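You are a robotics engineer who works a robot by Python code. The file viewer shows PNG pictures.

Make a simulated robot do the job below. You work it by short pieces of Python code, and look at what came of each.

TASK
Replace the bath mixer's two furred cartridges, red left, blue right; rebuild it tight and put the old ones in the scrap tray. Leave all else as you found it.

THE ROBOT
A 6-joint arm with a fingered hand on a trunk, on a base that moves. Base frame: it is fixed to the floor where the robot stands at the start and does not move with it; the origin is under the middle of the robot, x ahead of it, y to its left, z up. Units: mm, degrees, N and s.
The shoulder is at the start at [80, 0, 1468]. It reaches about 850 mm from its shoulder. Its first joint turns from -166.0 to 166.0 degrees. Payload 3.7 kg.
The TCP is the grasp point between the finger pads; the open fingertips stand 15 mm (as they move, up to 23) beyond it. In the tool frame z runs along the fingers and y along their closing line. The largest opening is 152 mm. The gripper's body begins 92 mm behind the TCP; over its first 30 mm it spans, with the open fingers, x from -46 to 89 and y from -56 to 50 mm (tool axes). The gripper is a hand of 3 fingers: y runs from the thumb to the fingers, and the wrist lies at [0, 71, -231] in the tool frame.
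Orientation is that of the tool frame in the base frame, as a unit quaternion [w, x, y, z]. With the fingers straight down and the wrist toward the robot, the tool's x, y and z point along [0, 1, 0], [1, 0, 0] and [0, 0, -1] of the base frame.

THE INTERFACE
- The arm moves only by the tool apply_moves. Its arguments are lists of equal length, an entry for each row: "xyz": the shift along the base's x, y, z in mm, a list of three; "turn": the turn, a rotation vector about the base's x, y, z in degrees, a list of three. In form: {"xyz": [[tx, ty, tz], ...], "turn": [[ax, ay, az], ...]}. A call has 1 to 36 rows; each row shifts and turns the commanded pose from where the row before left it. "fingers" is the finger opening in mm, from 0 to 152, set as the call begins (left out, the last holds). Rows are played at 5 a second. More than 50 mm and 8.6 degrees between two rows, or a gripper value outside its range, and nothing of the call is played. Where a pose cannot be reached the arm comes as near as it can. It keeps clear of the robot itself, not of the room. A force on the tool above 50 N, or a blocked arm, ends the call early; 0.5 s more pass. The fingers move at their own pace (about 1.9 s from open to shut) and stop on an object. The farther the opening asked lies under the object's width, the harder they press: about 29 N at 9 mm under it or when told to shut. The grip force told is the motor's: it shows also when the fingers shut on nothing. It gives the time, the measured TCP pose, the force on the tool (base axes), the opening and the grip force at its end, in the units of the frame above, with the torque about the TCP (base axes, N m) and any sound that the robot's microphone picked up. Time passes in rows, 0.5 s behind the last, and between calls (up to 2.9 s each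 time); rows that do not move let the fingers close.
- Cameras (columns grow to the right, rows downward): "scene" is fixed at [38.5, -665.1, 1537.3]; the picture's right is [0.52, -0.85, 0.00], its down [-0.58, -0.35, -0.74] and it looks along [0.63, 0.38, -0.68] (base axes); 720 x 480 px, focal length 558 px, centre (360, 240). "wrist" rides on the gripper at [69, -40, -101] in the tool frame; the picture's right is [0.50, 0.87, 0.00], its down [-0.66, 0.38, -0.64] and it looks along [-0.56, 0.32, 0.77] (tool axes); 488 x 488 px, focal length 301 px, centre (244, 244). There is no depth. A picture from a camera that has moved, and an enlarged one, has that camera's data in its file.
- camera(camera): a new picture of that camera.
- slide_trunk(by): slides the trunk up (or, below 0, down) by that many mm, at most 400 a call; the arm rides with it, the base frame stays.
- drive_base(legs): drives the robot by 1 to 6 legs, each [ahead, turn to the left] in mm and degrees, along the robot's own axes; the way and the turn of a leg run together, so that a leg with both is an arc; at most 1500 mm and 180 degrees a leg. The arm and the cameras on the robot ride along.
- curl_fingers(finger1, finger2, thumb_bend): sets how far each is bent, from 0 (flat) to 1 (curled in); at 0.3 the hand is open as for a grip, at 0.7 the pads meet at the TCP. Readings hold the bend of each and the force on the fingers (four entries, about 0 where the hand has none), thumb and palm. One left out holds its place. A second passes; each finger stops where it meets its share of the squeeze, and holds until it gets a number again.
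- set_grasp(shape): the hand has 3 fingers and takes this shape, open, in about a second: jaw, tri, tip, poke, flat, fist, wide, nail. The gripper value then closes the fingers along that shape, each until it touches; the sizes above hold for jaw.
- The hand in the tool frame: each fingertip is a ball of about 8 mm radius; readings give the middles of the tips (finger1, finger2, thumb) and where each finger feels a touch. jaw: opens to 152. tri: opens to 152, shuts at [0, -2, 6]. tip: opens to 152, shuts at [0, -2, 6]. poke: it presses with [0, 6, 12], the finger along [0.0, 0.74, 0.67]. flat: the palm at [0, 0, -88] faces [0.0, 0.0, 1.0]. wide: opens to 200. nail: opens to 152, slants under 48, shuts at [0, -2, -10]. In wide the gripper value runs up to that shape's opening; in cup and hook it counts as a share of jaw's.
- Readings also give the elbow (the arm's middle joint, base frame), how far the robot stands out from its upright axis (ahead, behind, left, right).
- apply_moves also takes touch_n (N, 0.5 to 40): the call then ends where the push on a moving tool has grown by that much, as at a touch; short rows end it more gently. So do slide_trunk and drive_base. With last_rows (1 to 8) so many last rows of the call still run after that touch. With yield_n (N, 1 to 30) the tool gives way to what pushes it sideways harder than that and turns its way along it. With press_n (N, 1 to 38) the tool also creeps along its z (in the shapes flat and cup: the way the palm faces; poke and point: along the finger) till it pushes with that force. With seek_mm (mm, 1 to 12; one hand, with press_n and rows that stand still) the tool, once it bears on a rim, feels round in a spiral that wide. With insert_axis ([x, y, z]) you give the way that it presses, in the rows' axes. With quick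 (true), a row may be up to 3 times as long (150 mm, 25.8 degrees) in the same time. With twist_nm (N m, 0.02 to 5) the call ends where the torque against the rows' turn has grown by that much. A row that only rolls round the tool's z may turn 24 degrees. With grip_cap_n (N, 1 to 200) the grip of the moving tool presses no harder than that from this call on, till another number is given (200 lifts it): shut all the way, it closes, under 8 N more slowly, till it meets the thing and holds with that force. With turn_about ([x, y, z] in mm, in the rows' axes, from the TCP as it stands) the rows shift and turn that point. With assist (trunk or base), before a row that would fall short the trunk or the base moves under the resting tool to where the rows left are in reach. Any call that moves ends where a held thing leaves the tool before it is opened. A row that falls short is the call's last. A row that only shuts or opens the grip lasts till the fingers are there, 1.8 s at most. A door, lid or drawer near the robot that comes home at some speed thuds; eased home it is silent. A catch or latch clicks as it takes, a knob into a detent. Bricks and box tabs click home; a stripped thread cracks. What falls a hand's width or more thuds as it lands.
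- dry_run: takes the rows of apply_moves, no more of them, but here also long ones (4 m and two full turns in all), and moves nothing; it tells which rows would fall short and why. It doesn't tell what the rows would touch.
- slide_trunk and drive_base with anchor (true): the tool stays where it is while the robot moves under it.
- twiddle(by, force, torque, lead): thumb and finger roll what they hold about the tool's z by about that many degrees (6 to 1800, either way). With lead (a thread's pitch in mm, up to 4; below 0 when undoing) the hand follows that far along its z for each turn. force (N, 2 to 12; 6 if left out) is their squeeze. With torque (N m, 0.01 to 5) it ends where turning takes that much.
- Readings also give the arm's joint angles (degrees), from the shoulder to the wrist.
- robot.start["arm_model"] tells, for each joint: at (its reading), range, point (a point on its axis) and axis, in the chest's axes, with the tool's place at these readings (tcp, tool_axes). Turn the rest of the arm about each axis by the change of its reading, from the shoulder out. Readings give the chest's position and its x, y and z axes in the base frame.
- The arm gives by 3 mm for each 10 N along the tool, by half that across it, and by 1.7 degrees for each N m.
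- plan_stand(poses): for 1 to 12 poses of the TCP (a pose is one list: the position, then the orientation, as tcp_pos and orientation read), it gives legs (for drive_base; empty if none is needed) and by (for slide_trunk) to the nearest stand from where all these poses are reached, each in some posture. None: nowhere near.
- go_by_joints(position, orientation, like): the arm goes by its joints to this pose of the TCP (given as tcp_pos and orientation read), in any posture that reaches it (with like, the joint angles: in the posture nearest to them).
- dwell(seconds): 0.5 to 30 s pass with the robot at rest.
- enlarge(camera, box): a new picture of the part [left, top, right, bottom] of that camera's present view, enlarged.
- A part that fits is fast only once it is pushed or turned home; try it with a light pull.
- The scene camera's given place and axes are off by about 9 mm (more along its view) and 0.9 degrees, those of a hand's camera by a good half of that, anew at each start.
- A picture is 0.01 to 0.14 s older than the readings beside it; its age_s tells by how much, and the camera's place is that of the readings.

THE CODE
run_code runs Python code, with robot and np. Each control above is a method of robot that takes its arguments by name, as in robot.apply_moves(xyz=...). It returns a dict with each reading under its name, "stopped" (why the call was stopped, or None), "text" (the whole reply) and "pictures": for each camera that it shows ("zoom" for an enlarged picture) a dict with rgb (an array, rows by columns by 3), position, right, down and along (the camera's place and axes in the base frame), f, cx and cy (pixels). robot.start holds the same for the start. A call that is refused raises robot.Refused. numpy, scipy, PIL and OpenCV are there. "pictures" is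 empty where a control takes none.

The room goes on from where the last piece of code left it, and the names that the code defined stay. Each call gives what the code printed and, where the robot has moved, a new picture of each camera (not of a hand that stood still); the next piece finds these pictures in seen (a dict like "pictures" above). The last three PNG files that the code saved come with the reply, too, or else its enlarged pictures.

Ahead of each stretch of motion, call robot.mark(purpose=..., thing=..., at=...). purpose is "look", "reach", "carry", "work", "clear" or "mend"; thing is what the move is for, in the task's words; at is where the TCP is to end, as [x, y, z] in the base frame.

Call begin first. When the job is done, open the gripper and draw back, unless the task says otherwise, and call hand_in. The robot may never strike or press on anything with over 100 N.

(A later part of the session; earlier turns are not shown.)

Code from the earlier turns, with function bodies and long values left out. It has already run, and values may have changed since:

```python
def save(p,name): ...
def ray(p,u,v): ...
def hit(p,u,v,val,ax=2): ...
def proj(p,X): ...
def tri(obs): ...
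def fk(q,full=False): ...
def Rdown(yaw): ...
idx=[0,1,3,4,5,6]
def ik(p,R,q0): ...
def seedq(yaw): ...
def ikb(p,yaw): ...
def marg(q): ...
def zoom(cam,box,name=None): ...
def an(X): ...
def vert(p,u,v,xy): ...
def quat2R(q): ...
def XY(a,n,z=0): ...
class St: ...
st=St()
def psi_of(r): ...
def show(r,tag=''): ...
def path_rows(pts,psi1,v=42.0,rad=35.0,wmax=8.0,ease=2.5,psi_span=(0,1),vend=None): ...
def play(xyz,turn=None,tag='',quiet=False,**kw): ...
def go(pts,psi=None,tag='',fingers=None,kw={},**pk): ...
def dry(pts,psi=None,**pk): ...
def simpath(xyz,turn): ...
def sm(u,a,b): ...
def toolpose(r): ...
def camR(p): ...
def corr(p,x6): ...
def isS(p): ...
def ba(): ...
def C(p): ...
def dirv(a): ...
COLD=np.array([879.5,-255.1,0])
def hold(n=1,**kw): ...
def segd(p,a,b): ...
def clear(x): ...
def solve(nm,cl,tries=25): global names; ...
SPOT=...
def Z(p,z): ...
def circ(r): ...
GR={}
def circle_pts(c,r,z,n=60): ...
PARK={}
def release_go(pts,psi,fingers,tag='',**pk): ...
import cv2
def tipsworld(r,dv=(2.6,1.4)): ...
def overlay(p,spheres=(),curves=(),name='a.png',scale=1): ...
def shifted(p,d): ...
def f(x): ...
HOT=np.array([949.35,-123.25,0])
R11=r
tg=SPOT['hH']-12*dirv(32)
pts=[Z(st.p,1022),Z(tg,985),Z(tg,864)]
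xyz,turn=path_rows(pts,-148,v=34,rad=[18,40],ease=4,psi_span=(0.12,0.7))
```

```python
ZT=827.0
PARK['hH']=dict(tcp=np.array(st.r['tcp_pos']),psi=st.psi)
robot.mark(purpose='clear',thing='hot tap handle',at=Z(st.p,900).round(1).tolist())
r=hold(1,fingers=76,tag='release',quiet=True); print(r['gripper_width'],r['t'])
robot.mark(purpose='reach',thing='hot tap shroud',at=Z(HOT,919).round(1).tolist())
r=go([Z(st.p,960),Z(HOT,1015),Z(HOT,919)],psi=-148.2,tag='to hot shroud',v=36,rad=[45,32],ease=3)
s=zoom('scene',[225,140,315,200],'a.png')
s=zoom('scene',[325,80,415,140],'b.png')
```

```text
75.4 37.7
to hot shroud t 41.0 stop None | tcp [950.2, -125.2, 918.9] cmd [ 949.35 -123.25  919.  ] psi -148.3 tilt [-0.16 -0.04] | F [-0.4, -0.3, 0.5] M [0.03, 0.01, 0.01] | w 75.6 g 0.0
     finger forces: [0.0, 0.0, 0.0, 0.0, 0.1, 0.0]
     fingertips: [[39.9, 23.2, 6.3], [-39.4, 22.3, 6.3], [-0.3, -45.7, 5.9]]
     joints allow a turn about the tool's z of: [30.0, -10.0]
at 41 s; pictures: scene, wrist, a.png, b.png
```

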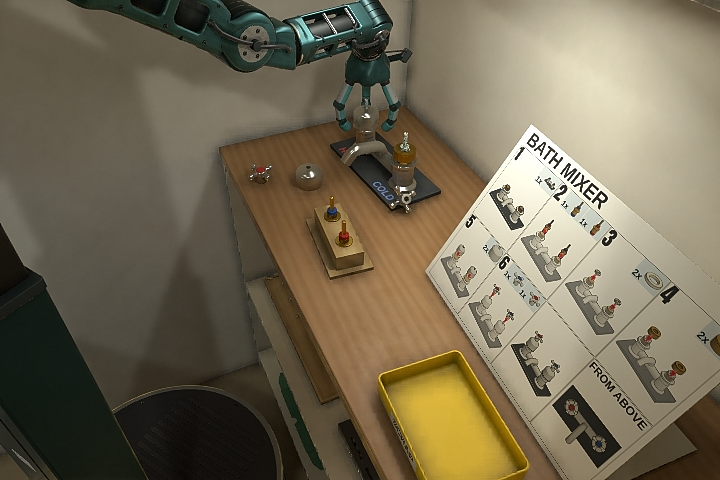

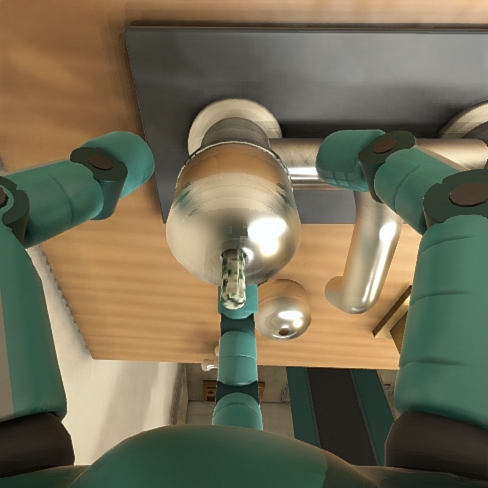

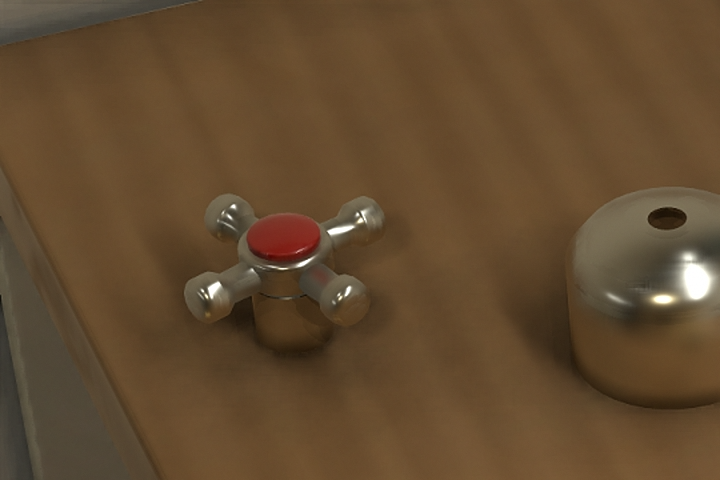

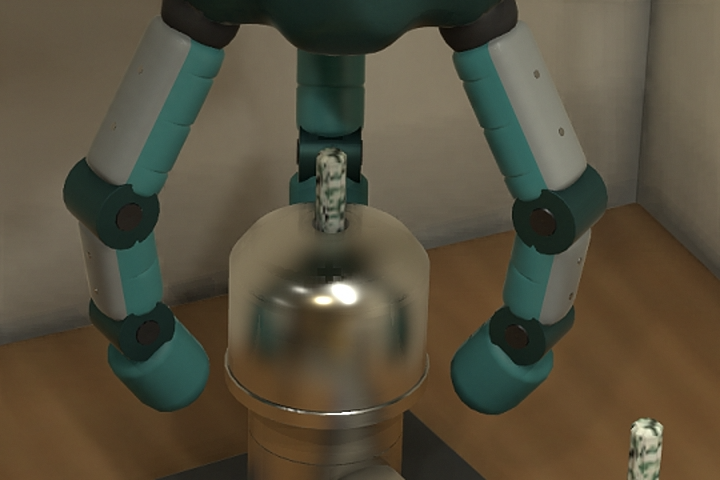

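```python
r=hold(1,fingers=0,grip_cap_n=12,tag='grip shroud'); print(circ(r))
GR['sH']=dict(tcp=r['tcp_pos'],tips=r['fingertips'])
robot.mark(purpose='work',thing='hot tap shroud',at=Z(HOT,930).round(1).tolist())
r=play([[0,0,3],[0,0,4],[0,0,5]],tag='light pull',touch_n=14)
if not r['stopped'] and r['gripper_width']>40 and abs(r['wrist_force'][2])<3:
    robot.mark(purpose='carry',thing='hot tap shroud',at=Z(SPOT['sH'],850).round(1).tolist())
    r=go([Z(st.p,1015),Z(SPOT['sH'],990),Z(SPOT['sH'],857)],tag='carry shroud',v=34,rad=[24,40],ease=3)
    if not r['stopped']:
        r=play([[0,0,-2]]*2+[[0,0,-1.5]]*6,tag='touch down',touch_n=2.5)
s=zoom('scene',[255,110,375,190],'a.png')
```

```text
grip shroud t 42.7 stop None | tcp [950.2, -125.2, 918.6] cmd [ 949.35 -123.25  919.  ] psi -148.3 tilt [-0.16 -0.04] | F [-0.6, 0.2, 0.2] M [-0.02, 0.02, 0.01] | w 49.3 g 12.1
     mean force: [0.34, 0.02, 0.24]
     finger forces: [6.7, 7.2, 0.1, 0.1, 8.1, 0.0]
     fingertips: [[27.3, 15.5, 6.0], [-27.4, 16.0, 6.5], [-0.2, -33.1, 6.1]]
     touch: [[22.0, 12.8, 6.5], [-24.4, 12.0, 6.1], [0.6, -26.7, 6.2]]
     joints allow a turn about the tool's z of: [30.0, -10.0]
(array([-0.2 , -1.02]), np.float64(32.08220058808623), array([ 950.94, -124.5 ,  912.4 ]))
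light pull t 43.8 stop None | tcp [949.6, -124.2, 929.7] cmd [ 949.35 -123.25  931.  ] psi -148.3 tilt [-0.16 -0.04] | F [1.4, -0.5, 0.2] M [0.0, -0.02, 0.0] | w 49.2 g 12.0
     finger forces: [9.7, 10.7, 0.0, 0.0, 11.2, 0.1]
     fingertips: [[27.3, 15.5, 6.0], [-27.4, 16.0, 6.5], [-0.2, -33.1, 6.1]]
     touch: [[21.5, 12.8, 5.9], [-23.8, 11.6, 6.2], [0.1, -27.4, 6.3]]
     joints allow a turn about the tool's z of: [30.0, -20.0]
     heard: pop
carry shroud t 46.6 stop None | tcp [870.5, -15.2, 858.4] cmd [869.72 -12.47 857.  ] psi -148.3 tilt [-0.16 -0.04] | F [0.6, 0.2, -1.0] M [0.02, -0.01, -0.03] | w 49.1 g 12.2
     finger forces: [9.4, 10.7, 0.0, 0.0, 11.5, 0.0]
     fingertips: [[27.3, 15.5, 6.0], [-26.9, 16.1, 6.3], [-0.2, -33.1, 6.1]]
     touch: [[22.0, 12.2, 6.7], [-24.7, 11.7, 6.1], [0.9, -28.0, 6.3]]
     joints allow a turn about the tool's z of: [20.0, -80.0]
touch down t 48.8 stop stopped in row 8: the force on the tool changed by as much as was asked; the commanded pose now lies on the row's line, as far along as the tool got | tcp [870.2, -12.9, 846.8] cmd [870.2 -12.9 846.8] psi -147.7 tilt [ 0. -0.] | F [0.6, 0.4, 0.1] M [-0.02, 0.0, 0.02] | w 48.9 g 12.4
     finger forces: [9.8, 10.4, 0.0, 0.1, 12.0, 0.0]
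     fingertips: [[27.3, 15.5, 6.0], [-28.6, 16.0, 5.8], [-0.2, -33.1, 6.1]]
     touch: [[22.3, 11.7, 6.0], [-24.3, 12.2, 5.4], [0.3, -29.3, 6.3]]
     joints allow a turn about the tool's z of: [20.0, -70.0]
     stopped in row 8: the force on the tool changed by as much as was asked; the commanded pose now lies on the row's line, as far along as the tool got
at 49 s; pictures: scene, wrist, a.png
```

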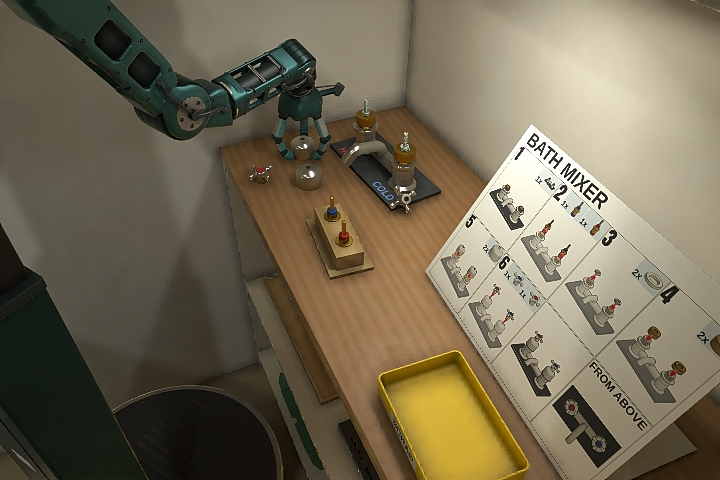

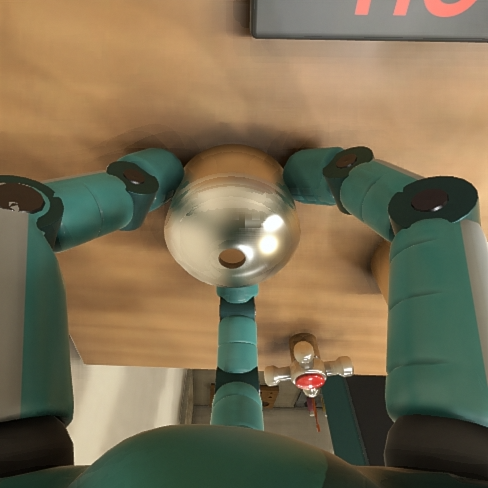

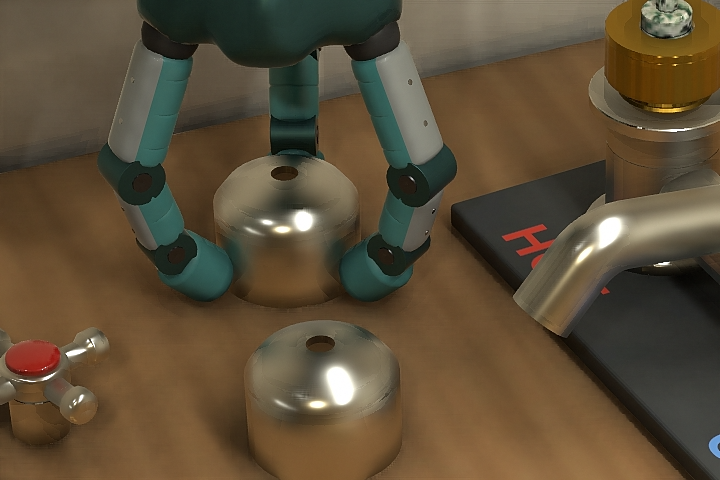

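```python
ZT=825.5
PARK['sH']=dict(tcp=np.array(st.r['tcp_pos']),c=circ(st.r)[2])
BH=[335,92,395,132];BC=[374,127,434,167]
refH=zoom('scene',BH,'a.png');refC=zoom('scene',BC,'b.png')
robot.mark(purpose='clear',thing='hot tap shroud',at=Z(st.p,900).round(1).tolist())
r=hold(1,fingers=68,tag='release',quiet=True)
robot.mark(purpose='reach',thing='hot tap nut',at=Z(HOT,921).round(1).tolist())
r=go([Z(st.p,985),Z(HOT,1005),Z(HOT,921)],psi=-148.2,tag='to hot nut',v=36,rad=[40,26],ease=3)
R12=r
s=zoom('scene',[325,80,415,140],'c.png')
```

```text
to hot nut t 52.9 stop None | tcp [950.3, -125.3, 919.7] cmd [ 949.35 -123.25  921.  ] psi -148.3 tilt [ 0.1  -0.06] | F [0.4, -0.4, -0.3] M [0.0, -0.02, 0.02] | w 68.2 g 0.1
     finger forces: [0.1, 0.0, 0.0, 0.0, 0.0, 0.0]
     fingertips: [[36.8, 20.7, 6.7], [-37.3, 20.9, 6.0], [0.0, -42.0, 6.1]]
     joints allow a turn about the tool's z of: [30.0, -20.0]
at 53 s; pictures: scene, wrist, a.png, b.png, c.png
```

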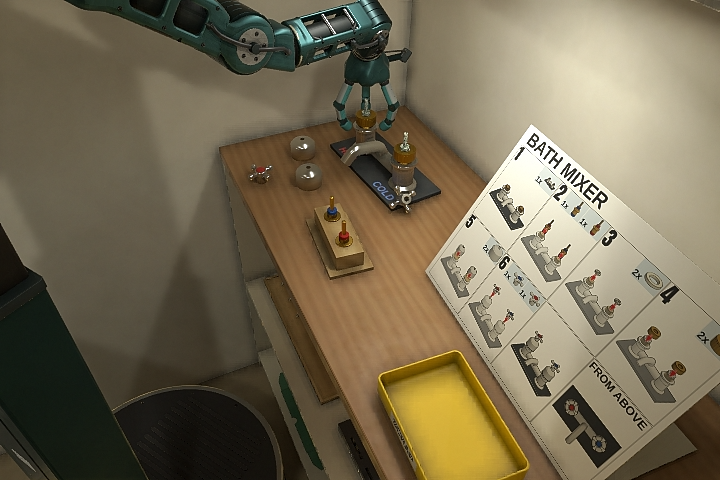

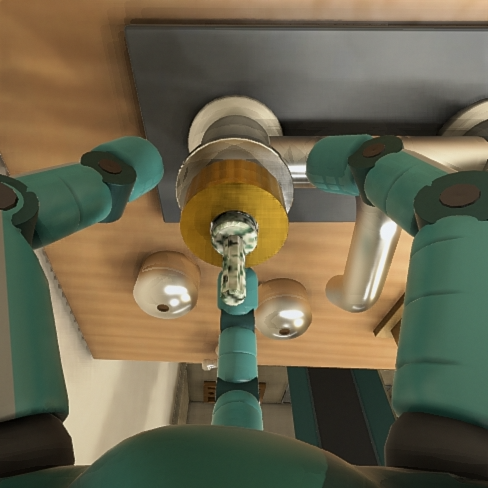

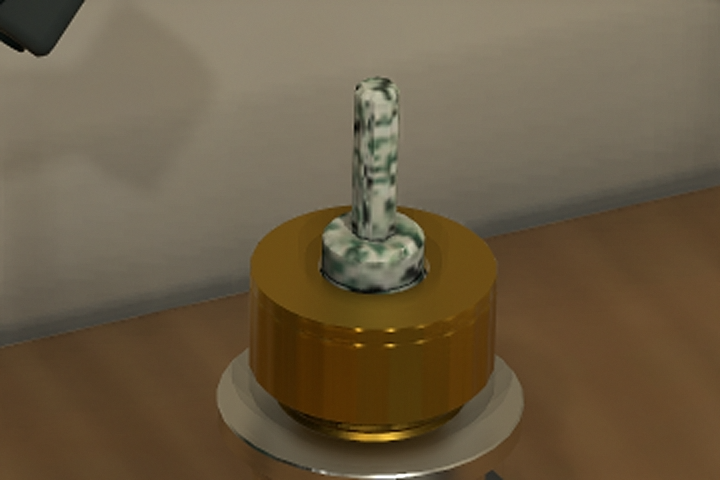

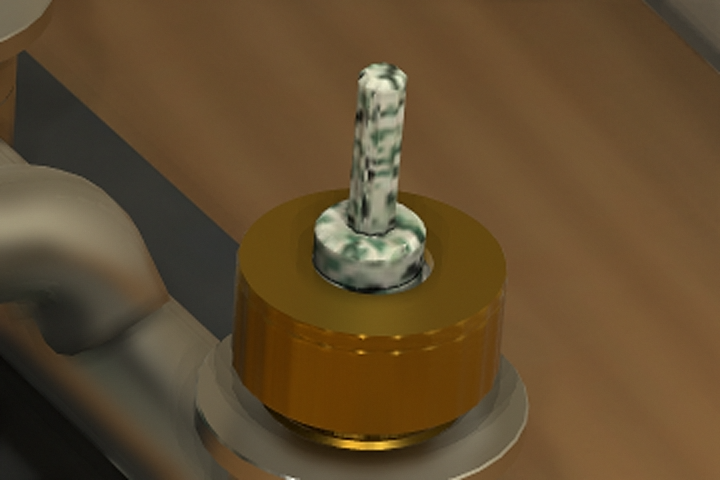

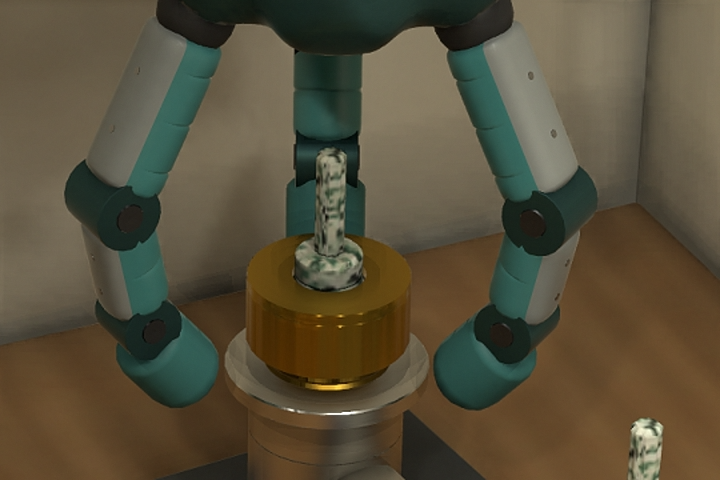

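```python
robot.mark(purpose='work',thing='hot tap nut',at=Z(HOT,923).round(1).tolist())
def twid(**kw):
    r=robot.twiddle(**kw);st.r=r;st.log.append(('twiddle',r));st.p=np.array(r['tcp_pos'],float);st.psi+=(psi_of(r)-st.psi+180)%360-180
    show(r,'twiddle');return r
r=twid(by=-360,force=8,lead=-2)
print(r['text'])
s=zoom('scene',BH,'a.png')
```

```text
twiddle t 56.3 stop the wrist has no room to roll | tcp [949.8, -124.9, 919.2] cmd [ 949.8 -124.9  919.2] psi -148.3 tilt [ 0.1  -0.06] | F [-1.1, -0.4, 0.4] M [0.04, 0.0, 0.02] | w 42.0 g 8.0
     mean force: [-0.51, 0.26, 0.0]
     finger forces: [6.6, 6.1, 0.1, 0.0, 7.4, 0.0]
     fingertips: [[24.6, 14.4, 6.5], [-22.7, 12.6, 4.8], [0.0, -29.0, 5.8]]
     touch: [[20.4, 9.6, 5.8], [-18.2, 10.1, 4.9], [1.4, -22.9, 5.9]]
     fingers rolled: 0.0
     strokes: 0
     stopped: the wrist has no room to roll
t: 56.3
tcp_pos: [949.8, -124.9, 919.2]
orientation: [0.0, 0.873, -0.487, 0.001]
wrist_force: [-1.1, -0.4, 0.4]
mean force: [-0.51, 0.26, 0.0]
moment: [0.04, 0.0, 0.02]
gripper_width: 42.0
grip_force: 8.0
shape: tip
bend: [0.6, 0.61, 0.59]
finger forces: [6.6, 6.1, 0.1, 0.0, 7.4, 0.0]
fingertips: [[24.6, 14.4, 6.5], [-22.7, 12.6, 4.8], [0.0, -29.0, 5.8]]
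touch: [[20.4, 9.6, 5.8], [-18.2, 10.1, 4.9], [1.4, -22.9, 5.9]]
joint angles: [17.6, 45.8, 0.0, 43.2, 32.8, -64.3, 122.6]
elbow: [639.5, -80.7, 1190.1]
trunk travel left (down, up): [-763.0, 77.0]
robot x, y, heading: [300.9, -0.5, -0.1]
stands out: [745.0, 268.0, 304.0, 304.0]
chest position: [304.0, -0.7, 1402.5]
chest axes: [[1.0, 0.0001, -0.0001], [-0.0001, 1.0, 0.0], [0.0001, 0.0, 1.0]]
fingers rolled: 0.0
strokes: 0
stopped: the wrist has no room to roll
at 56 s; pictures: scene, wrist, a.png
```

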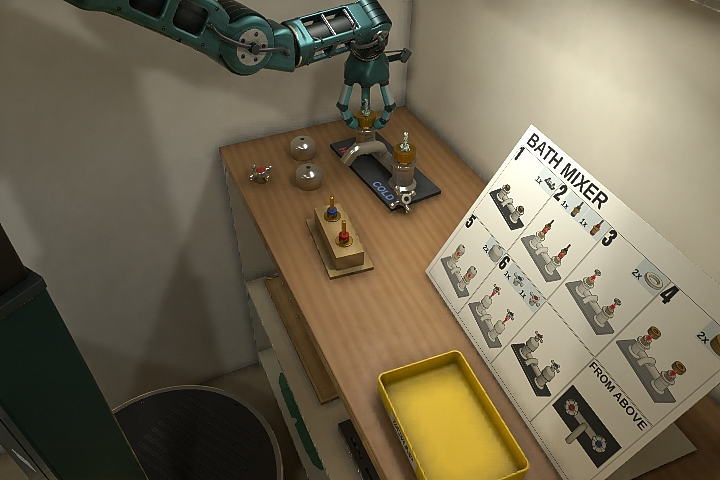

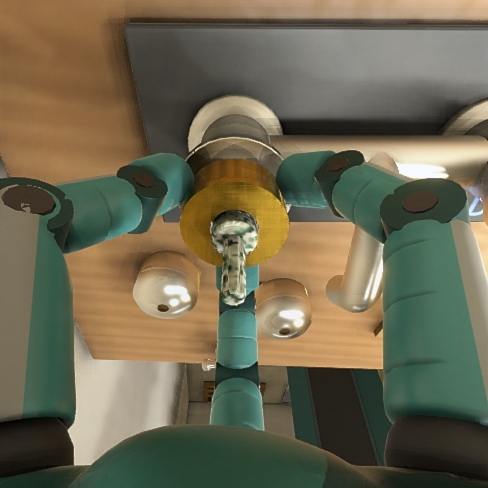

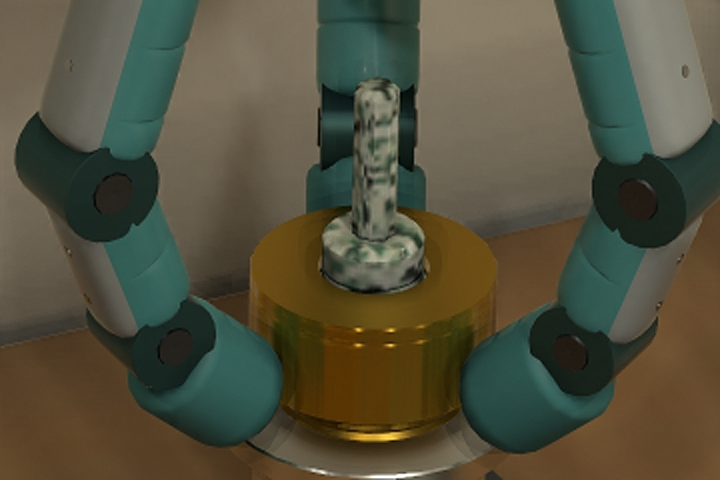

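```python
def yawrange(p,chest,base=(304,-0.7),psi0=-148,q0=None):
    v=np.array(p,float)-[base[0],base[1],chest]
    q0=np.array(st.r['joint angles']) if q0 is None else q0
    qs,e=ik(v,Rdown(psi0),q0)
    if e>1: return None
    out=[]
    for sg in (-1,1):
        q=qs.copy();ps=psi0;els=[]
        while abs(ps-psi0)<200:
            q2,e=ik(v,Rdown(ps+sg*5),q)
            if e>0.5 or marg(q2)<2 or q2[3]<14: break
            q=q2;ps+=sg*5
        out.append((ps,q[idx].round().astype(int).tolist()))
    return out
for chest in (1402,1385,1370,1355,1340,1320):
    print(chest,'hot',yawrange(Z(HOT,921),chest),'\n      cold',yawrange(Z(COLD,921),chest))
```

```text
1402 hot [(-183, [14, 40, 56, 8, -56, 167]), (-128, [19, 56, 22, 41, -68, 97])] 
      cold [(-198, [28, 35, 65, 8, -60, 168]), (-128, [34, 53, 28, 41, -81, 87])]
1385 hot [(-183, [14, 40, 59, 8, -60, 168]), (-123, [19, 56, 25, 40, -74, 95])] 
      cold [(-198, [28, 35, 68, 7, -64, 169]), (-118, [34, 61, 14, 40, -83, 76])]
1370 hot [(-183, [14, 40, 62, 8, -63, 168]), (-118, [19, 58, 25, 40, -79, 92])] 
      cold [(-198, [28, 35, 71, 7, -67, 169]), (-118, [34, 56, 29, 40, -90, 82])]
1355 hot [(-183, [14, 40, 65, 7, -66, 169]), (-113, [19, 60, 24, 40, -83, 89])] 
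      cold [(-198, [28, 36, 73, 7, -70, 169]), (-113, [34, 58, 29, 39, -94, 79])]
1340 hot [(-183, [14, 41, 67, 7, -69, 169]), (-108, [19, 63, 21, 40, -86, 85])] 
      cold [(-198, [28, 37, 75, 7, -72, 170]), (-108, [34, 60, 27, 39, -98, 76])]
1320 hot [(-183, [14, 42, 70, 7, -72, 170]), (-103, [19, 65, 21, 40, -91, 83])] 
      cold [(-193, [29, 38, 77, 11, -77, 165]), (-103, [34, 62, 28, 38, -103, 73])]
at 56 s; pictures: none, as the robot has not moved
```

```python
def turnrows(degs,dz=0.0,**kw):
    n=len(degs);t=np.zeros((n,3));t[:,2]=degs;x=np.zeros((n,3));x[:,2]=np.array(degs)*dz/360
    return play(x,t,**kw)
r=turnrows([0,0]+[1.5]*10,fingers=0,grip_cap_n=20,twist_nm=0.2,tag='crack')
s=zoom('scene',BH,'a.png')
```

```text
crack t 59.0 stop None | tcp [948.8, -124.5, 918.3] cmd [ 949.8 -124.9  919.2] psi -133.4 tilt [ 0.21 -0.08] | F [-3.7, -1.2, 0.3] M [0.01, -0.02, -0.03] | w 41.3 g 19.8
     finger forces: [17.9, 16.8, 0.0, 0.1, 18.2, 0.0]
     fingertips: [[23.2, 13.6, 5.8], [-21.9, 12.6, 5.8], [0.1, -27.5, 5.7]]
     touch: [[20.1, 10.0, 4.8], [-18.0, 8.7, 4.3], [1.5, -23.4, 5.9]]
     joints allow a turn about the tool's z of: [50.0, 0.0]
at 59 s; pictures: scene, wrist, a.png
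```

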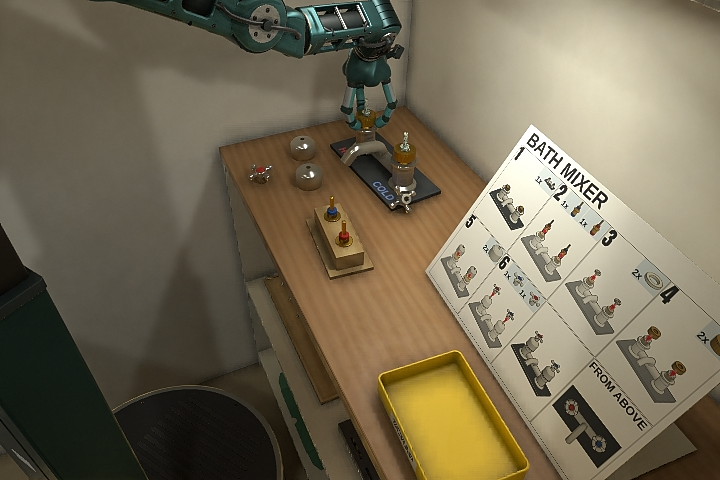

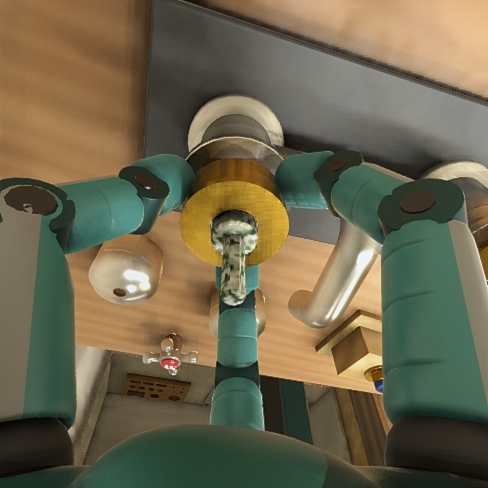

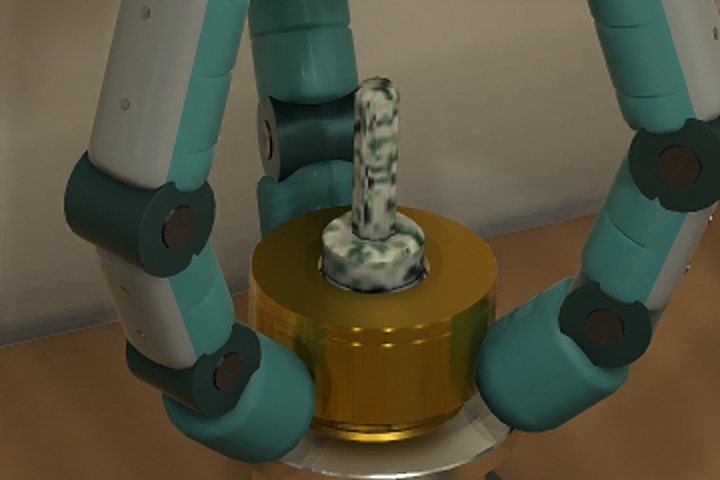

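```python
robot.mark(purpose='work',thing='hot tap nut',at=Z(HOT,923).round(1).tolist())
tg=np.array([949.6,-123.8,921.0]); d=tg-st.p
w_=np.array([0,0.1,0.16,0.18,0.18,0.17,0.14,0.07])
r=play(np.outer(w_,d),np.outer(w_,[0,0,-178-st.psi]),fingers=56,tag='wind back')
r=robot.slide_trunk(by=-50,anchor=True); st.r=r; show(r,'trunk'); print(r['chest position'],r['joint angles'])
```

```text
wind back t 61.9 stop None | tcp [948.8, -122.2, 920.4] cmd [ 949.6 -123.8  921. ] psi -178.4 tilt [ 0.08 -0.08] | F [-0.5, 0.1, 0.1] M [-0.03, 0.0, 0.01] | w 56.7 g 0.0
     finger forces: [0.0, 0.0, 0.0, 0.1, 0.0, 0.0]
     fingertips: [[30.6, 18.2, 6.5], [-31.3, 18.3, 6.5], [0.3, -36.0, 5.7]]
     joints allow a turn about the tool's z of: [0.0, -50.0]
trunk t 63.3 stop None | tcp [948.7, -122.2, 920.8] cmd [ 949.6 -123.8  921. ] psi -178.1 tilt [ 0.08 -0.08] | F [-0.7, -0.6, -0.9] M [-0.02, -0.01, -0.04] | w 56.7 g 0.0
     finger forces: [0.0, 0.1, 0.1, 0.0, 0.1, 0.0]
     fingertips: [[30.6, 18.2, 6.5], [-31.3, 18.3, 6.5], [0.3, -36.0, 5.7]]
[304.1, 0.2, 1354.3] [14.1, 40.5, 0.0, 65.0, 11.1, -66.9, 163.2]
at 63 s; pictures: scene, wrist
```

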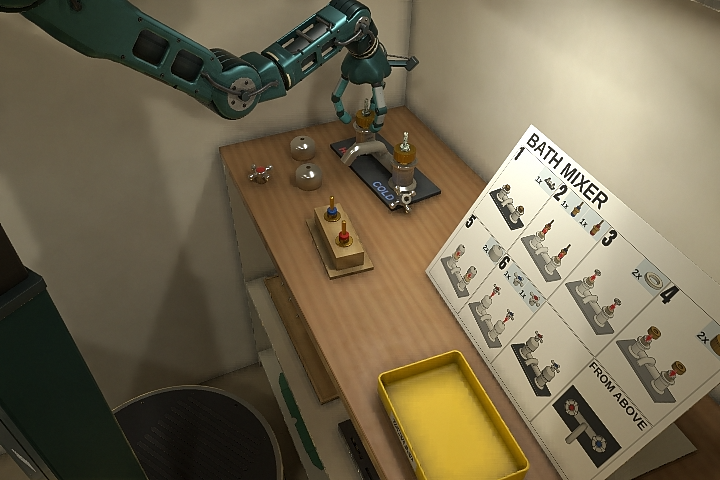

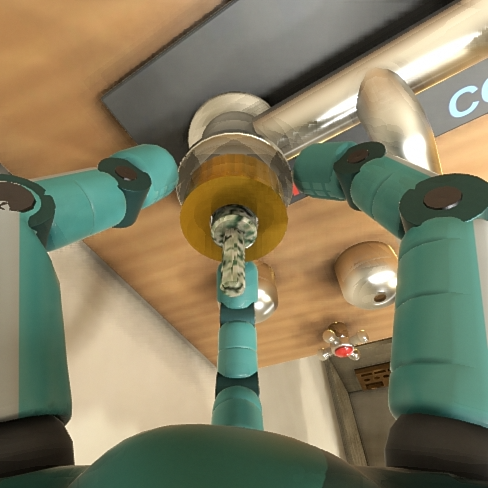

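```python
r=twid(by=-360,force=7,lead=-2)
print(r['joint angles'])
s=zoom('scene',BH,'a.png')
```

```text
twiddle t 68.0 stop the arm has no room for the strokes | tcp [948.7, -123.3, 920.4] cmd [ 948.7 -123.3  920.4] psi -138.3 tilt [-0.05 -0.1 ] | F [-2.3, -0.7, -0.2] M [0.01, 0.04, -0.08] | w 40.7 g 7.4
     finger forces: [6.4, 6.5, 0.0, 0.0, 5.3, 0.0]
     fingertips: [[24.8, 13.8, 6.3], [-21.1, 12.4, 6.2], [-0.3, -28.5, 5.9]]
     touch: [[18.9, 11.2, 6.6], [-15.4, 10.0, 6.2], [0.6, -22.9, 5.4]]
     fingers rolled: -40.0
     strokes: 1
     stopped: the arm has no room for the strokes
[18.3, 47.7, 0.0, 50.6, 34.5, -78.1, 118.8]
at 68 s; pictures: scene, wrist, a.png
```

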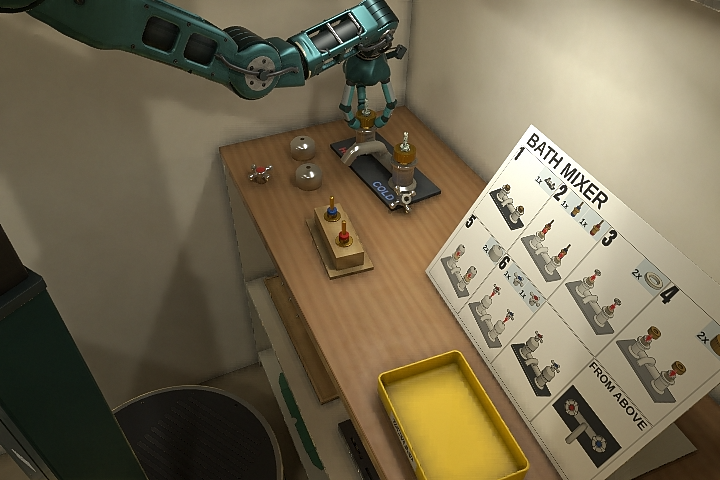

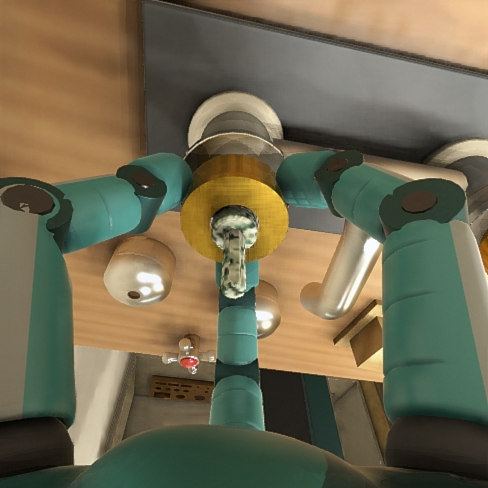

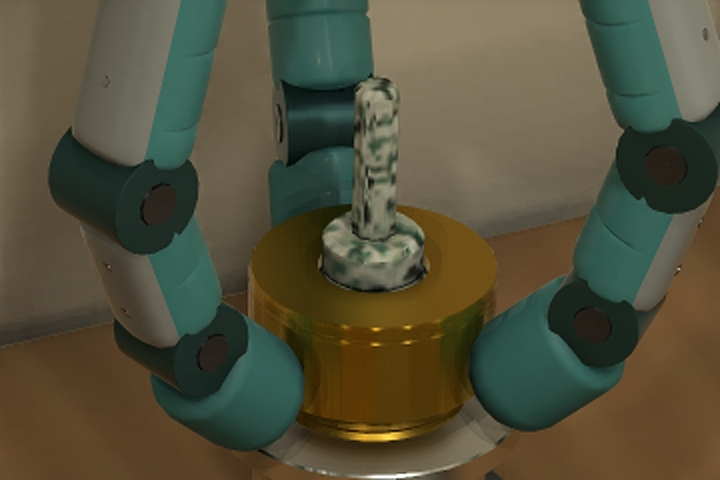

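```python
for sg in (1,-1):
    t=np.zeros((14,3));t[:,2]=sg*4
    print(robot.dry_run(xyz=np.zeros((14,3)).tolist(),turn=t.tolist())['text'].split('\n')[0])
for chest in (1354,1330,1300,1280,1260):
    print(chest,'hot',yawrange(Z(HOT,921),chest),'\n      cold',yawrange(Z(COLD,921),chest))
```

```text
would fall short: row 8, 9, 10, 11, 12, 14 (row 8: the arm is stretched; short by 1.0 mm and 3.0 degrees; the last pose is in reach with the trunk moved by -150.0 mm; with assist the robot looks for a place from which the rows are in reach)
would fall short: row 13, 14 (row 13: joint 6 at its end (1 is at the shoulder); short by 1.0 mm and 4.0 degrees; no clear posture reaches the last pose from here; it does with the base 300.0 mm ahead and 0.0 to the left; it does with the tool turned by [-26.0, -15.0, 0.0] degrees about the base axes; with assist the robot looks for a place from which the rows are in reach)
1354 hot [(-183, [14, 40, 65, 7, -66, 169]), (-113, [19, 60, 24, 40, -83, 89])] 
      cold [(-198, [28, 36, 73, 7, -70, 169]), (-113, [34, 58, 29, 39, -95, 79])]
1330 hot [(-183, [14, 41, 69, 7, -70, 170]), (-108, [19, 61, 27, 40, -90, 88])] 
      cold [(-193, [29, 37, 76, 11, -75, 165]), (-103, [34, 63, 23, 38, -100, 71])]
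1300 hot [(-178, [14, 43, 72, 11, -76, 165]), (-98, [19, 67, 19, 39, -95, 79])] 
      cold [(-193, [29, 39, 80, 11, -80, 166]), (-98, [34, 64, 28, 37, -107, 71])]
1280 hot [(-178, [14, 44, 74, 11, -79, 166]), (-98, [19, 65, 29, 40, -100, 84])] 
      cold [(-193, [29, 40, 81, 10, -83, 166]), (-93, [33, 66, 26, 36, -111, 67])]
1260 hot [(-178, [14, 46, 76, 10, -82, 166]), (-93, [19, 68, 26, 39, -103, 80])] 
      cold [(-193, [29, 42, 83, 10, -86, 167]), (-108, [34, 59, 46, 42, -112, 88])]
at 68 s; pictures: scene, wrist
```

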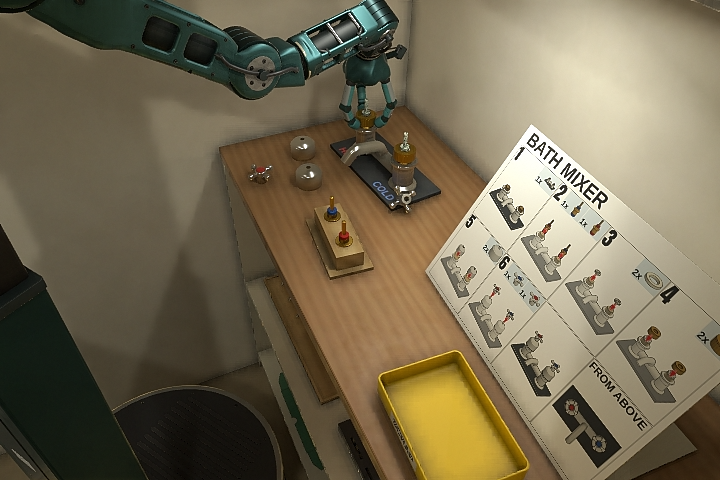

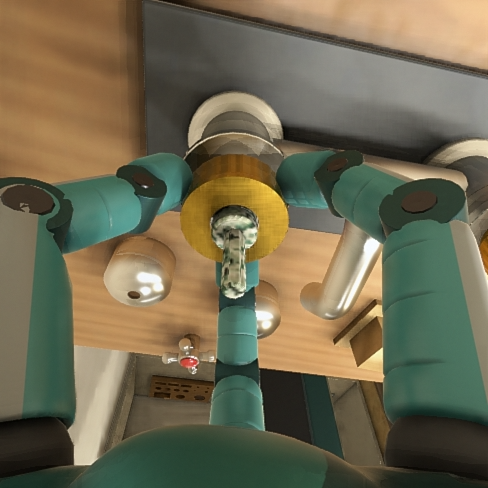

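```python
def prof(n):
    k=np.arange(n)+0.5;w=np.sin(np.minimum(1,np.minimum(k/1.6,(n-k)/1.6))*np.pi/2);return w/w.sum()
def roll_to(psi,p=None,lead0=True,rate=18,**kw):
    d=psi-st.psi;n=max(2,int(np.ceil(abs(d)/rate)))
    while prof(n).max()*abs(d)>rate: n+=1
    w=prof(n);dp=np.zeros(3) if p is None else np.array(p,float)-st.p
    x=np.outer(w,dp);t=np.outer(w,[0,0,d])
    if lead0: x=np.vstack([np.zeros(3),x]);t=np.vstack([np.zeros(3),t])
    return play(x,t,**kw)
def brief(r,tag=''):
    extra=[l for l in r['text'].split('\n') if l.startswith(('heard','stopped'))]
    print(tag,'t',r['t'],'tcp',r['tcp_pos'],'psi %.1f'%psi_of(r),'F',r['wrist_force'],'Mz',r['moment'][2],'w',r['gripper_width'],'g',r['grip_force'],'c',circ(r)[0].round(1),extra)
nut=dict(ang=55.0,z0=920.5,pitch=3.0,xy=np.array([949.4,-123.6]))
def nz(): return nut['z0']+nut['pitch']*nut['ang']/360
nut['ang']+=-115-st.psi
r=roll_to(-115,Z(nut['xy'],nz()),lead0=False,quiet=True);brief(r,'turn')
r=roll_to(-183,Z(nut['xy'],nz()),fingers=54,quiet=True);brief(r,'back')
nut['ang']+=68
r=roll_to(-115,Z(nut['xy'],nz()+1.2),fingers=0,grip_cap_n=8,quiet=True);brief(r,'turn')
s=zoom('scene',BH,'a.png');print(nut)
```

```text
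turn t 68.8 tcp [947.0, -124.6, 921.4] psi -114.8 F [-2.3, -1.4, -0.8] Mz -0.04 w 40.1 g 20.1 c [ 2.3 -0.5] []
back t 71.2 tcp [950.0, -123.0, 923.0] psi 177.2 F [0.7, 0.4, 0.0] Mz 0.02 w 55.4 g 0.1 c [-0.5 -0. ] []
turn t 73.5 tcp [949.5, -125.4, 924.3] psi -114.7 F [-0.1, -4.6, -0.8] Mz -0.05 w 41.1 g 7.7 c [ 1.2 -1.5] []
{'ang': np.float64(146.30916414096728), 'z0': 920.5, 'pitch': 3.0, 'xy': array([ 949.4, -123.6])}
at 73 s; pictures: scene, wrist, a.png
```

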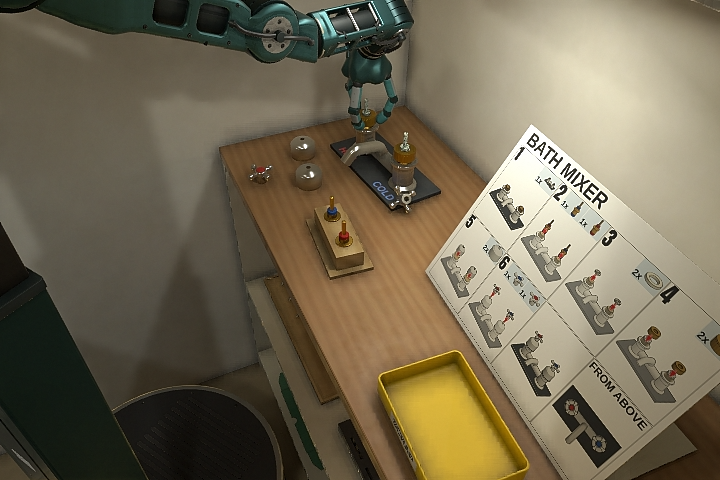

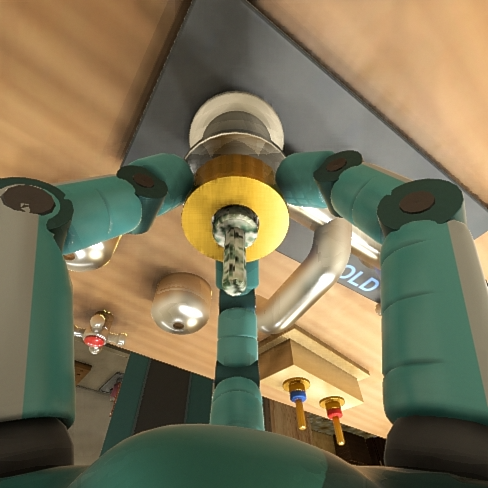

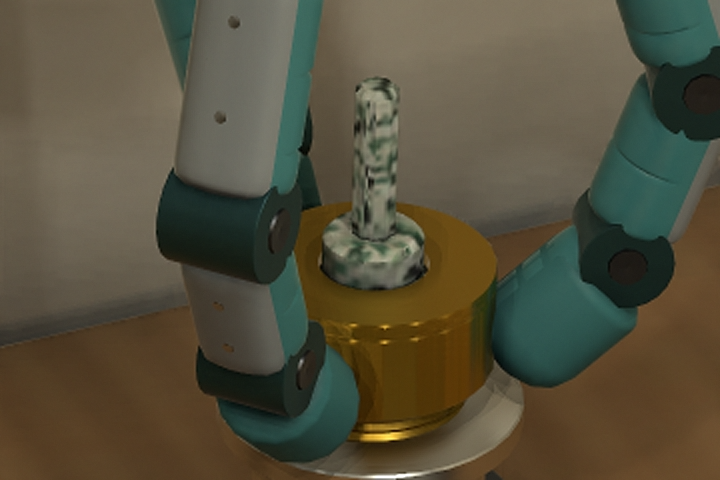

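```python
def edge_row(p,u0,u1,v0,v1):
    im=p['rgb'].astype(float)[v0:v1,u0:u1]
    g=im[...,1]/(im[...,0]+1)   # top face is yellower than the side
    pr=cv2.GaussianBlur(g,(0,0),1.0).mean(1);d=pr[:-4]-pr[4:]
    i=int(np.argmax(d));lo,hi=max(0,i-3),min(len(d),i+4);wv=np.clip(d[lo:hi]-d[i]*0.4,0,None)
    return v0+2+(np.arange(lo,hi)*wv).sum()/wv.sum()
e0H=edge_row(refH,405,450,270,345);print(e0H,edge_row(s,405,450,270,345))
PXH=np.linalg.norm(proj(C(refH),Z(HOT,925))-proj(C(refH),Z(HOT,926)));print(PXH)
nut['pitch']=2.0
def undo_stroke(lo,hi,box,e0,px,cols=(405,450),pull=1.2):
    r=roll_to(lo,Z(nut['xy'],nz()),fingers=54,quiet=True)
    if r['stopped'] or 'heard' in r['text']: brief(r,'back')
    nut['ang']+=hi-lo
    r=roll_to(hi,Z(nut['xy'],nz()+pull),fingers=0,grip_cap_n=8,quiet=True);brief(r,'turn')
    s=zoom('scene',box,'a.png');rise=(e0-edge_row(s,*cols,260,350))/px
    print('   ang',round(nut['ang']),'rise %.2f expected %.2f'%(rise,nut['ang']/360*nut['pitch']))
    return r,rise
for i in range(5):
    r,rise=undo_stroke(-183,-115,BH,e0H,PXH)
    if r['stopped'] or 'heard' in r['text'] or abs(rise-nut['ang']/180)>0.6: break
```

```text
285.7608897964857 282.69730176432756
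5.014559279682984
turn t 78.2 tcp [949.2, -124.1, 922.0] psi -114.7 F [-1.0, -3.9, 0.2] Mz -0.02 w 42.0 g 7.8 c [ 1.3 -1.5] []
   ang 214 rise 0.85 expected 1.19
turn t 83.7 tcp [949.9, -123.8, 923.5] psi -114.6 F [1.2, -4.0, -0.6] Mz -0.08 w 36.9 g 8.0 c [ 2.1 -0.2] []
   ang 282 rise 1.16 expected 1.57
turn t 89.1 tcp [949.9, -124.0, 924.6] psi -114.8 F [1.8, -3.1, -1.1] Mz -0.02 w 38.3 g 7.8 c [ 1.9 -0.1] []
   ang 350 rise 1.58 expected 1.95
turn t 93.7 tcp [949.0, -125.2, 924.2] psi -114.5 F [-1.2, -2.3, -1.3] Mz -0.07 w 40.1 g 7.3 c [ 1.2 -1.5] []
   ang 418 rise 1.94 expected 2.32
turn t 98.4 tcp [948.4, -123.4, 927.2] psi -114.6 F [-1.5, -4.4, -0.6] Mz -0.06 w 38.7 g 8.3 c [ 1.1 -0.7] []
   ang 486 rise 2.26 expected 2.70
at 98 s; pictures: scene, wrist, a.png
```

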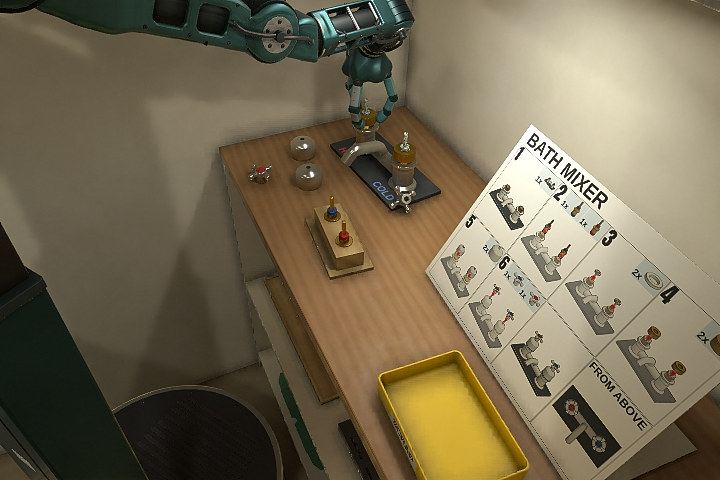

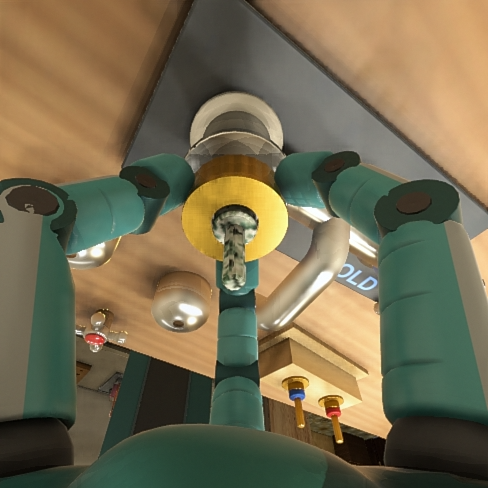

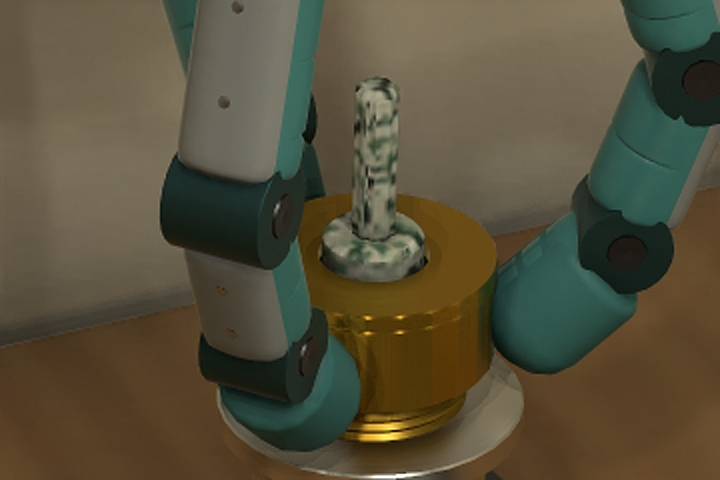

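```python
nut['xy']=np.array([949.4,-124.3]); nut['pitch']=1.9; last=2.26
for i in range(4):
    r,rise=undo_stroke(-183,-115,BH,e0H,PXH,pull=1.8)
    if r['stopped'] or 'heard' in r['text'] or abs(rise-last-0.36)>0.25: break
    last=rise
```

```text
turn t 103.8 tcp [950.5, -123.1, 926.3] psi -114.6 F [2.0, -2.1, -0.2] Mz -0.05 w 38.0 g 7.9 c [ 0.5 -0.2] []
   ang 554 rise 2.92 expected 2.93
at 104 s; pictures: scene, wrist, a.png
```

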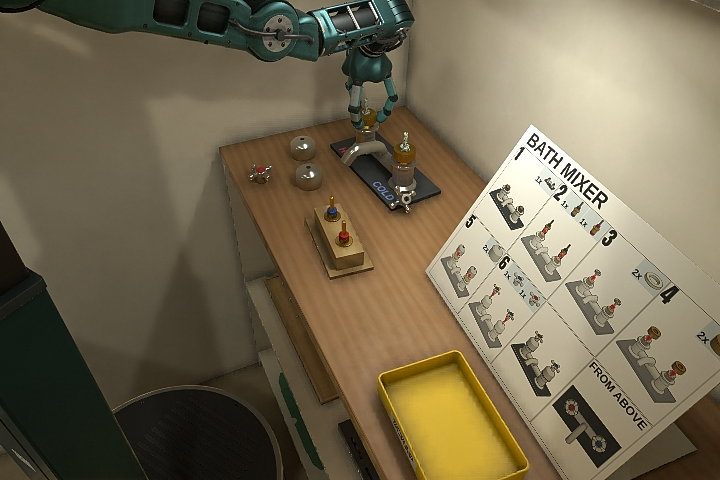

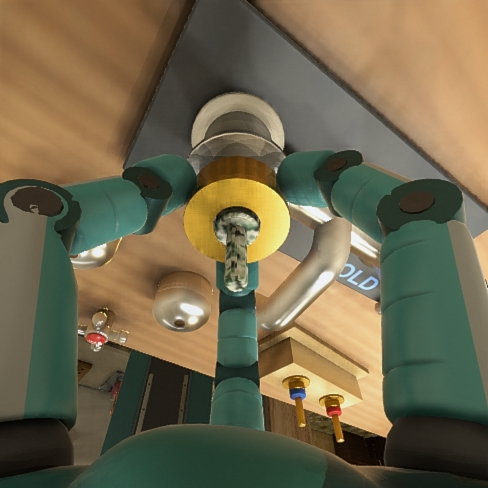

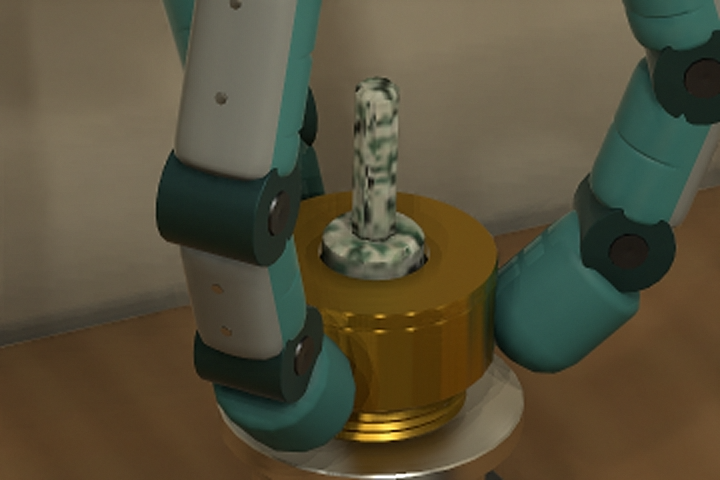

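```python
r=play([[0,0,1.5]]*4,touch_n=4,tag='light pull')
s=zoom('scene',BH,'a.png');print((e0H-edge_row(s,405,450,230,350))/PXH)
```

```text
light pull t 105.2 stop stopped in row 4: the force on the tool changed by as much as was asked; the commanded pose now lies on the row's line, as far along as the tool got | tcp [950.6, -123.2, 926.5] cmd [ 950.6 -123.2  926.5] psi -114.6 tilt [-0.11  0.02] | F [2.4, -0.7, -4.6] M [-0.01, -0.01, 0.01] | w 36.3 g 8.2
     finger forces: [8.1, 6.2, 0.0, 0.0, 7.4, 0.1]
     fingertips: [[23.3, 14.4, 5.6], [-23.0, 13.1, 6.3], [0.2, -27.0, 7.1]]
     touch: [[18.8, 11.0, 5.7], [-17.8, 9.8, 5.7], [1.4, -21.2, 6.5]]
     joints allow a turn about the tool's z of: [70.0, 0.0]
     stopped in row 4: the force on the tool changed by as much as was asked; the commanded pose now lies on the row's line, as far along as the tool got
2.7966324341121376
at 105 s; pictures: scene, wrist, a.png
```

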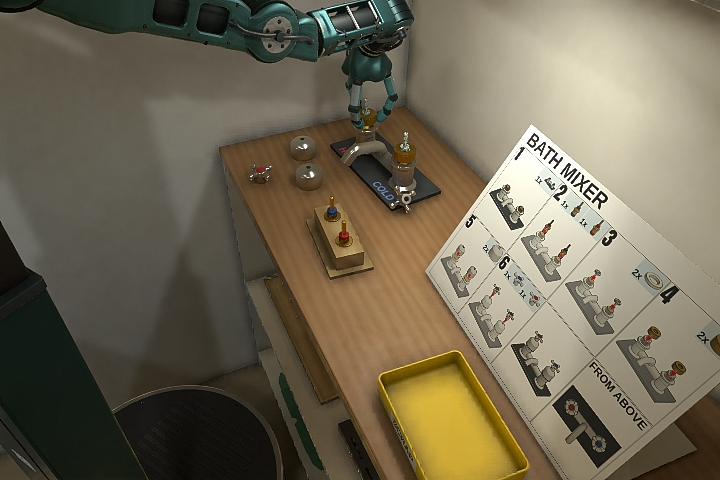

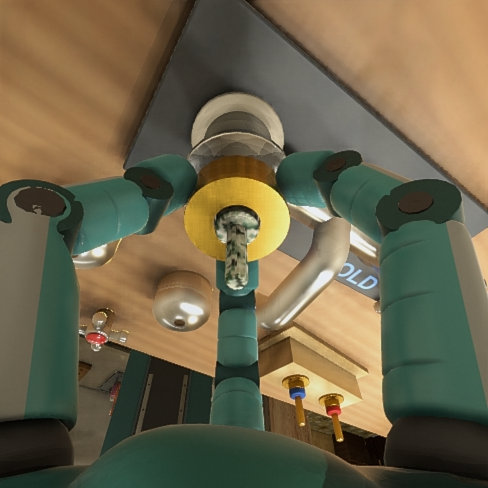

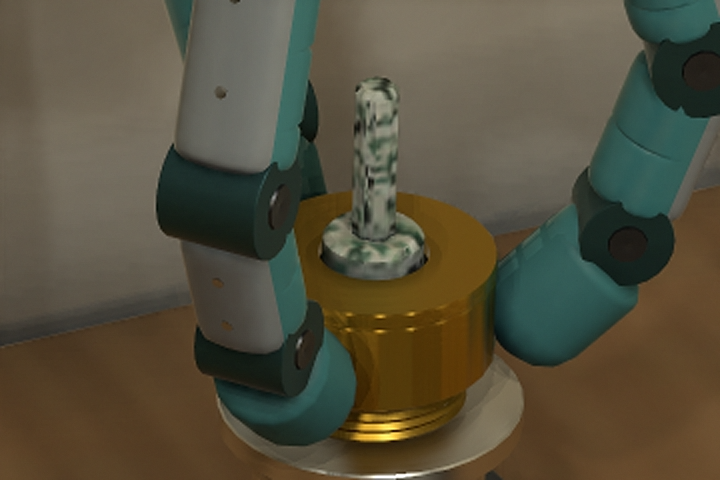

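```python
last=2.8
for i in range(4):
    r,rise=undo_stroke(-183,-115,BH,e0H,PXH,pull=3.5)
    if r['stopped'] or 'heard' in r['text'] or abs(rise-last-0.36)>0.45: break
    last=rise
```

```text
turn t 110.2 tcp [950.0, -125.8, 926.2] psi -114.8 F [3.5, -3.0, -5.9] Mz -0.04 w 38.8 g 8.3 c [ 0.2 -2. ] []
   ang 622 rise 3.54 expected 3.28
turn t 115.2 tcp [950.1, -125.5, 924.6] psi -115.3 F [3.5, -2.1, -5.0] Mz -0.05 w 38.5 g 8.0 c [ 0.5 -2.5] []
   ang 690 rise 3.73 expected 3.64
turn t 120.6 tcp [948.5, -125.7, 927.1] psi -114.8 F [2.7, -2.2, -5.7] Mz -0.05 w 39.3 g 7.5 c [ 0.9 -1.8] []
   ang 758 rise 3.79 expected 4.00
turn t 125.7 tcp [948.7, -127.5, 927.4] psi -115.2 F [2.1, -4.0, -4.1] Mz -0.04 w 43.1 g 7.9 c [ 0.5 -2.5] []
   ang 826 rise 4.13 expected 4.36
at 126 s; pictures: scene, wrist, a.png
```

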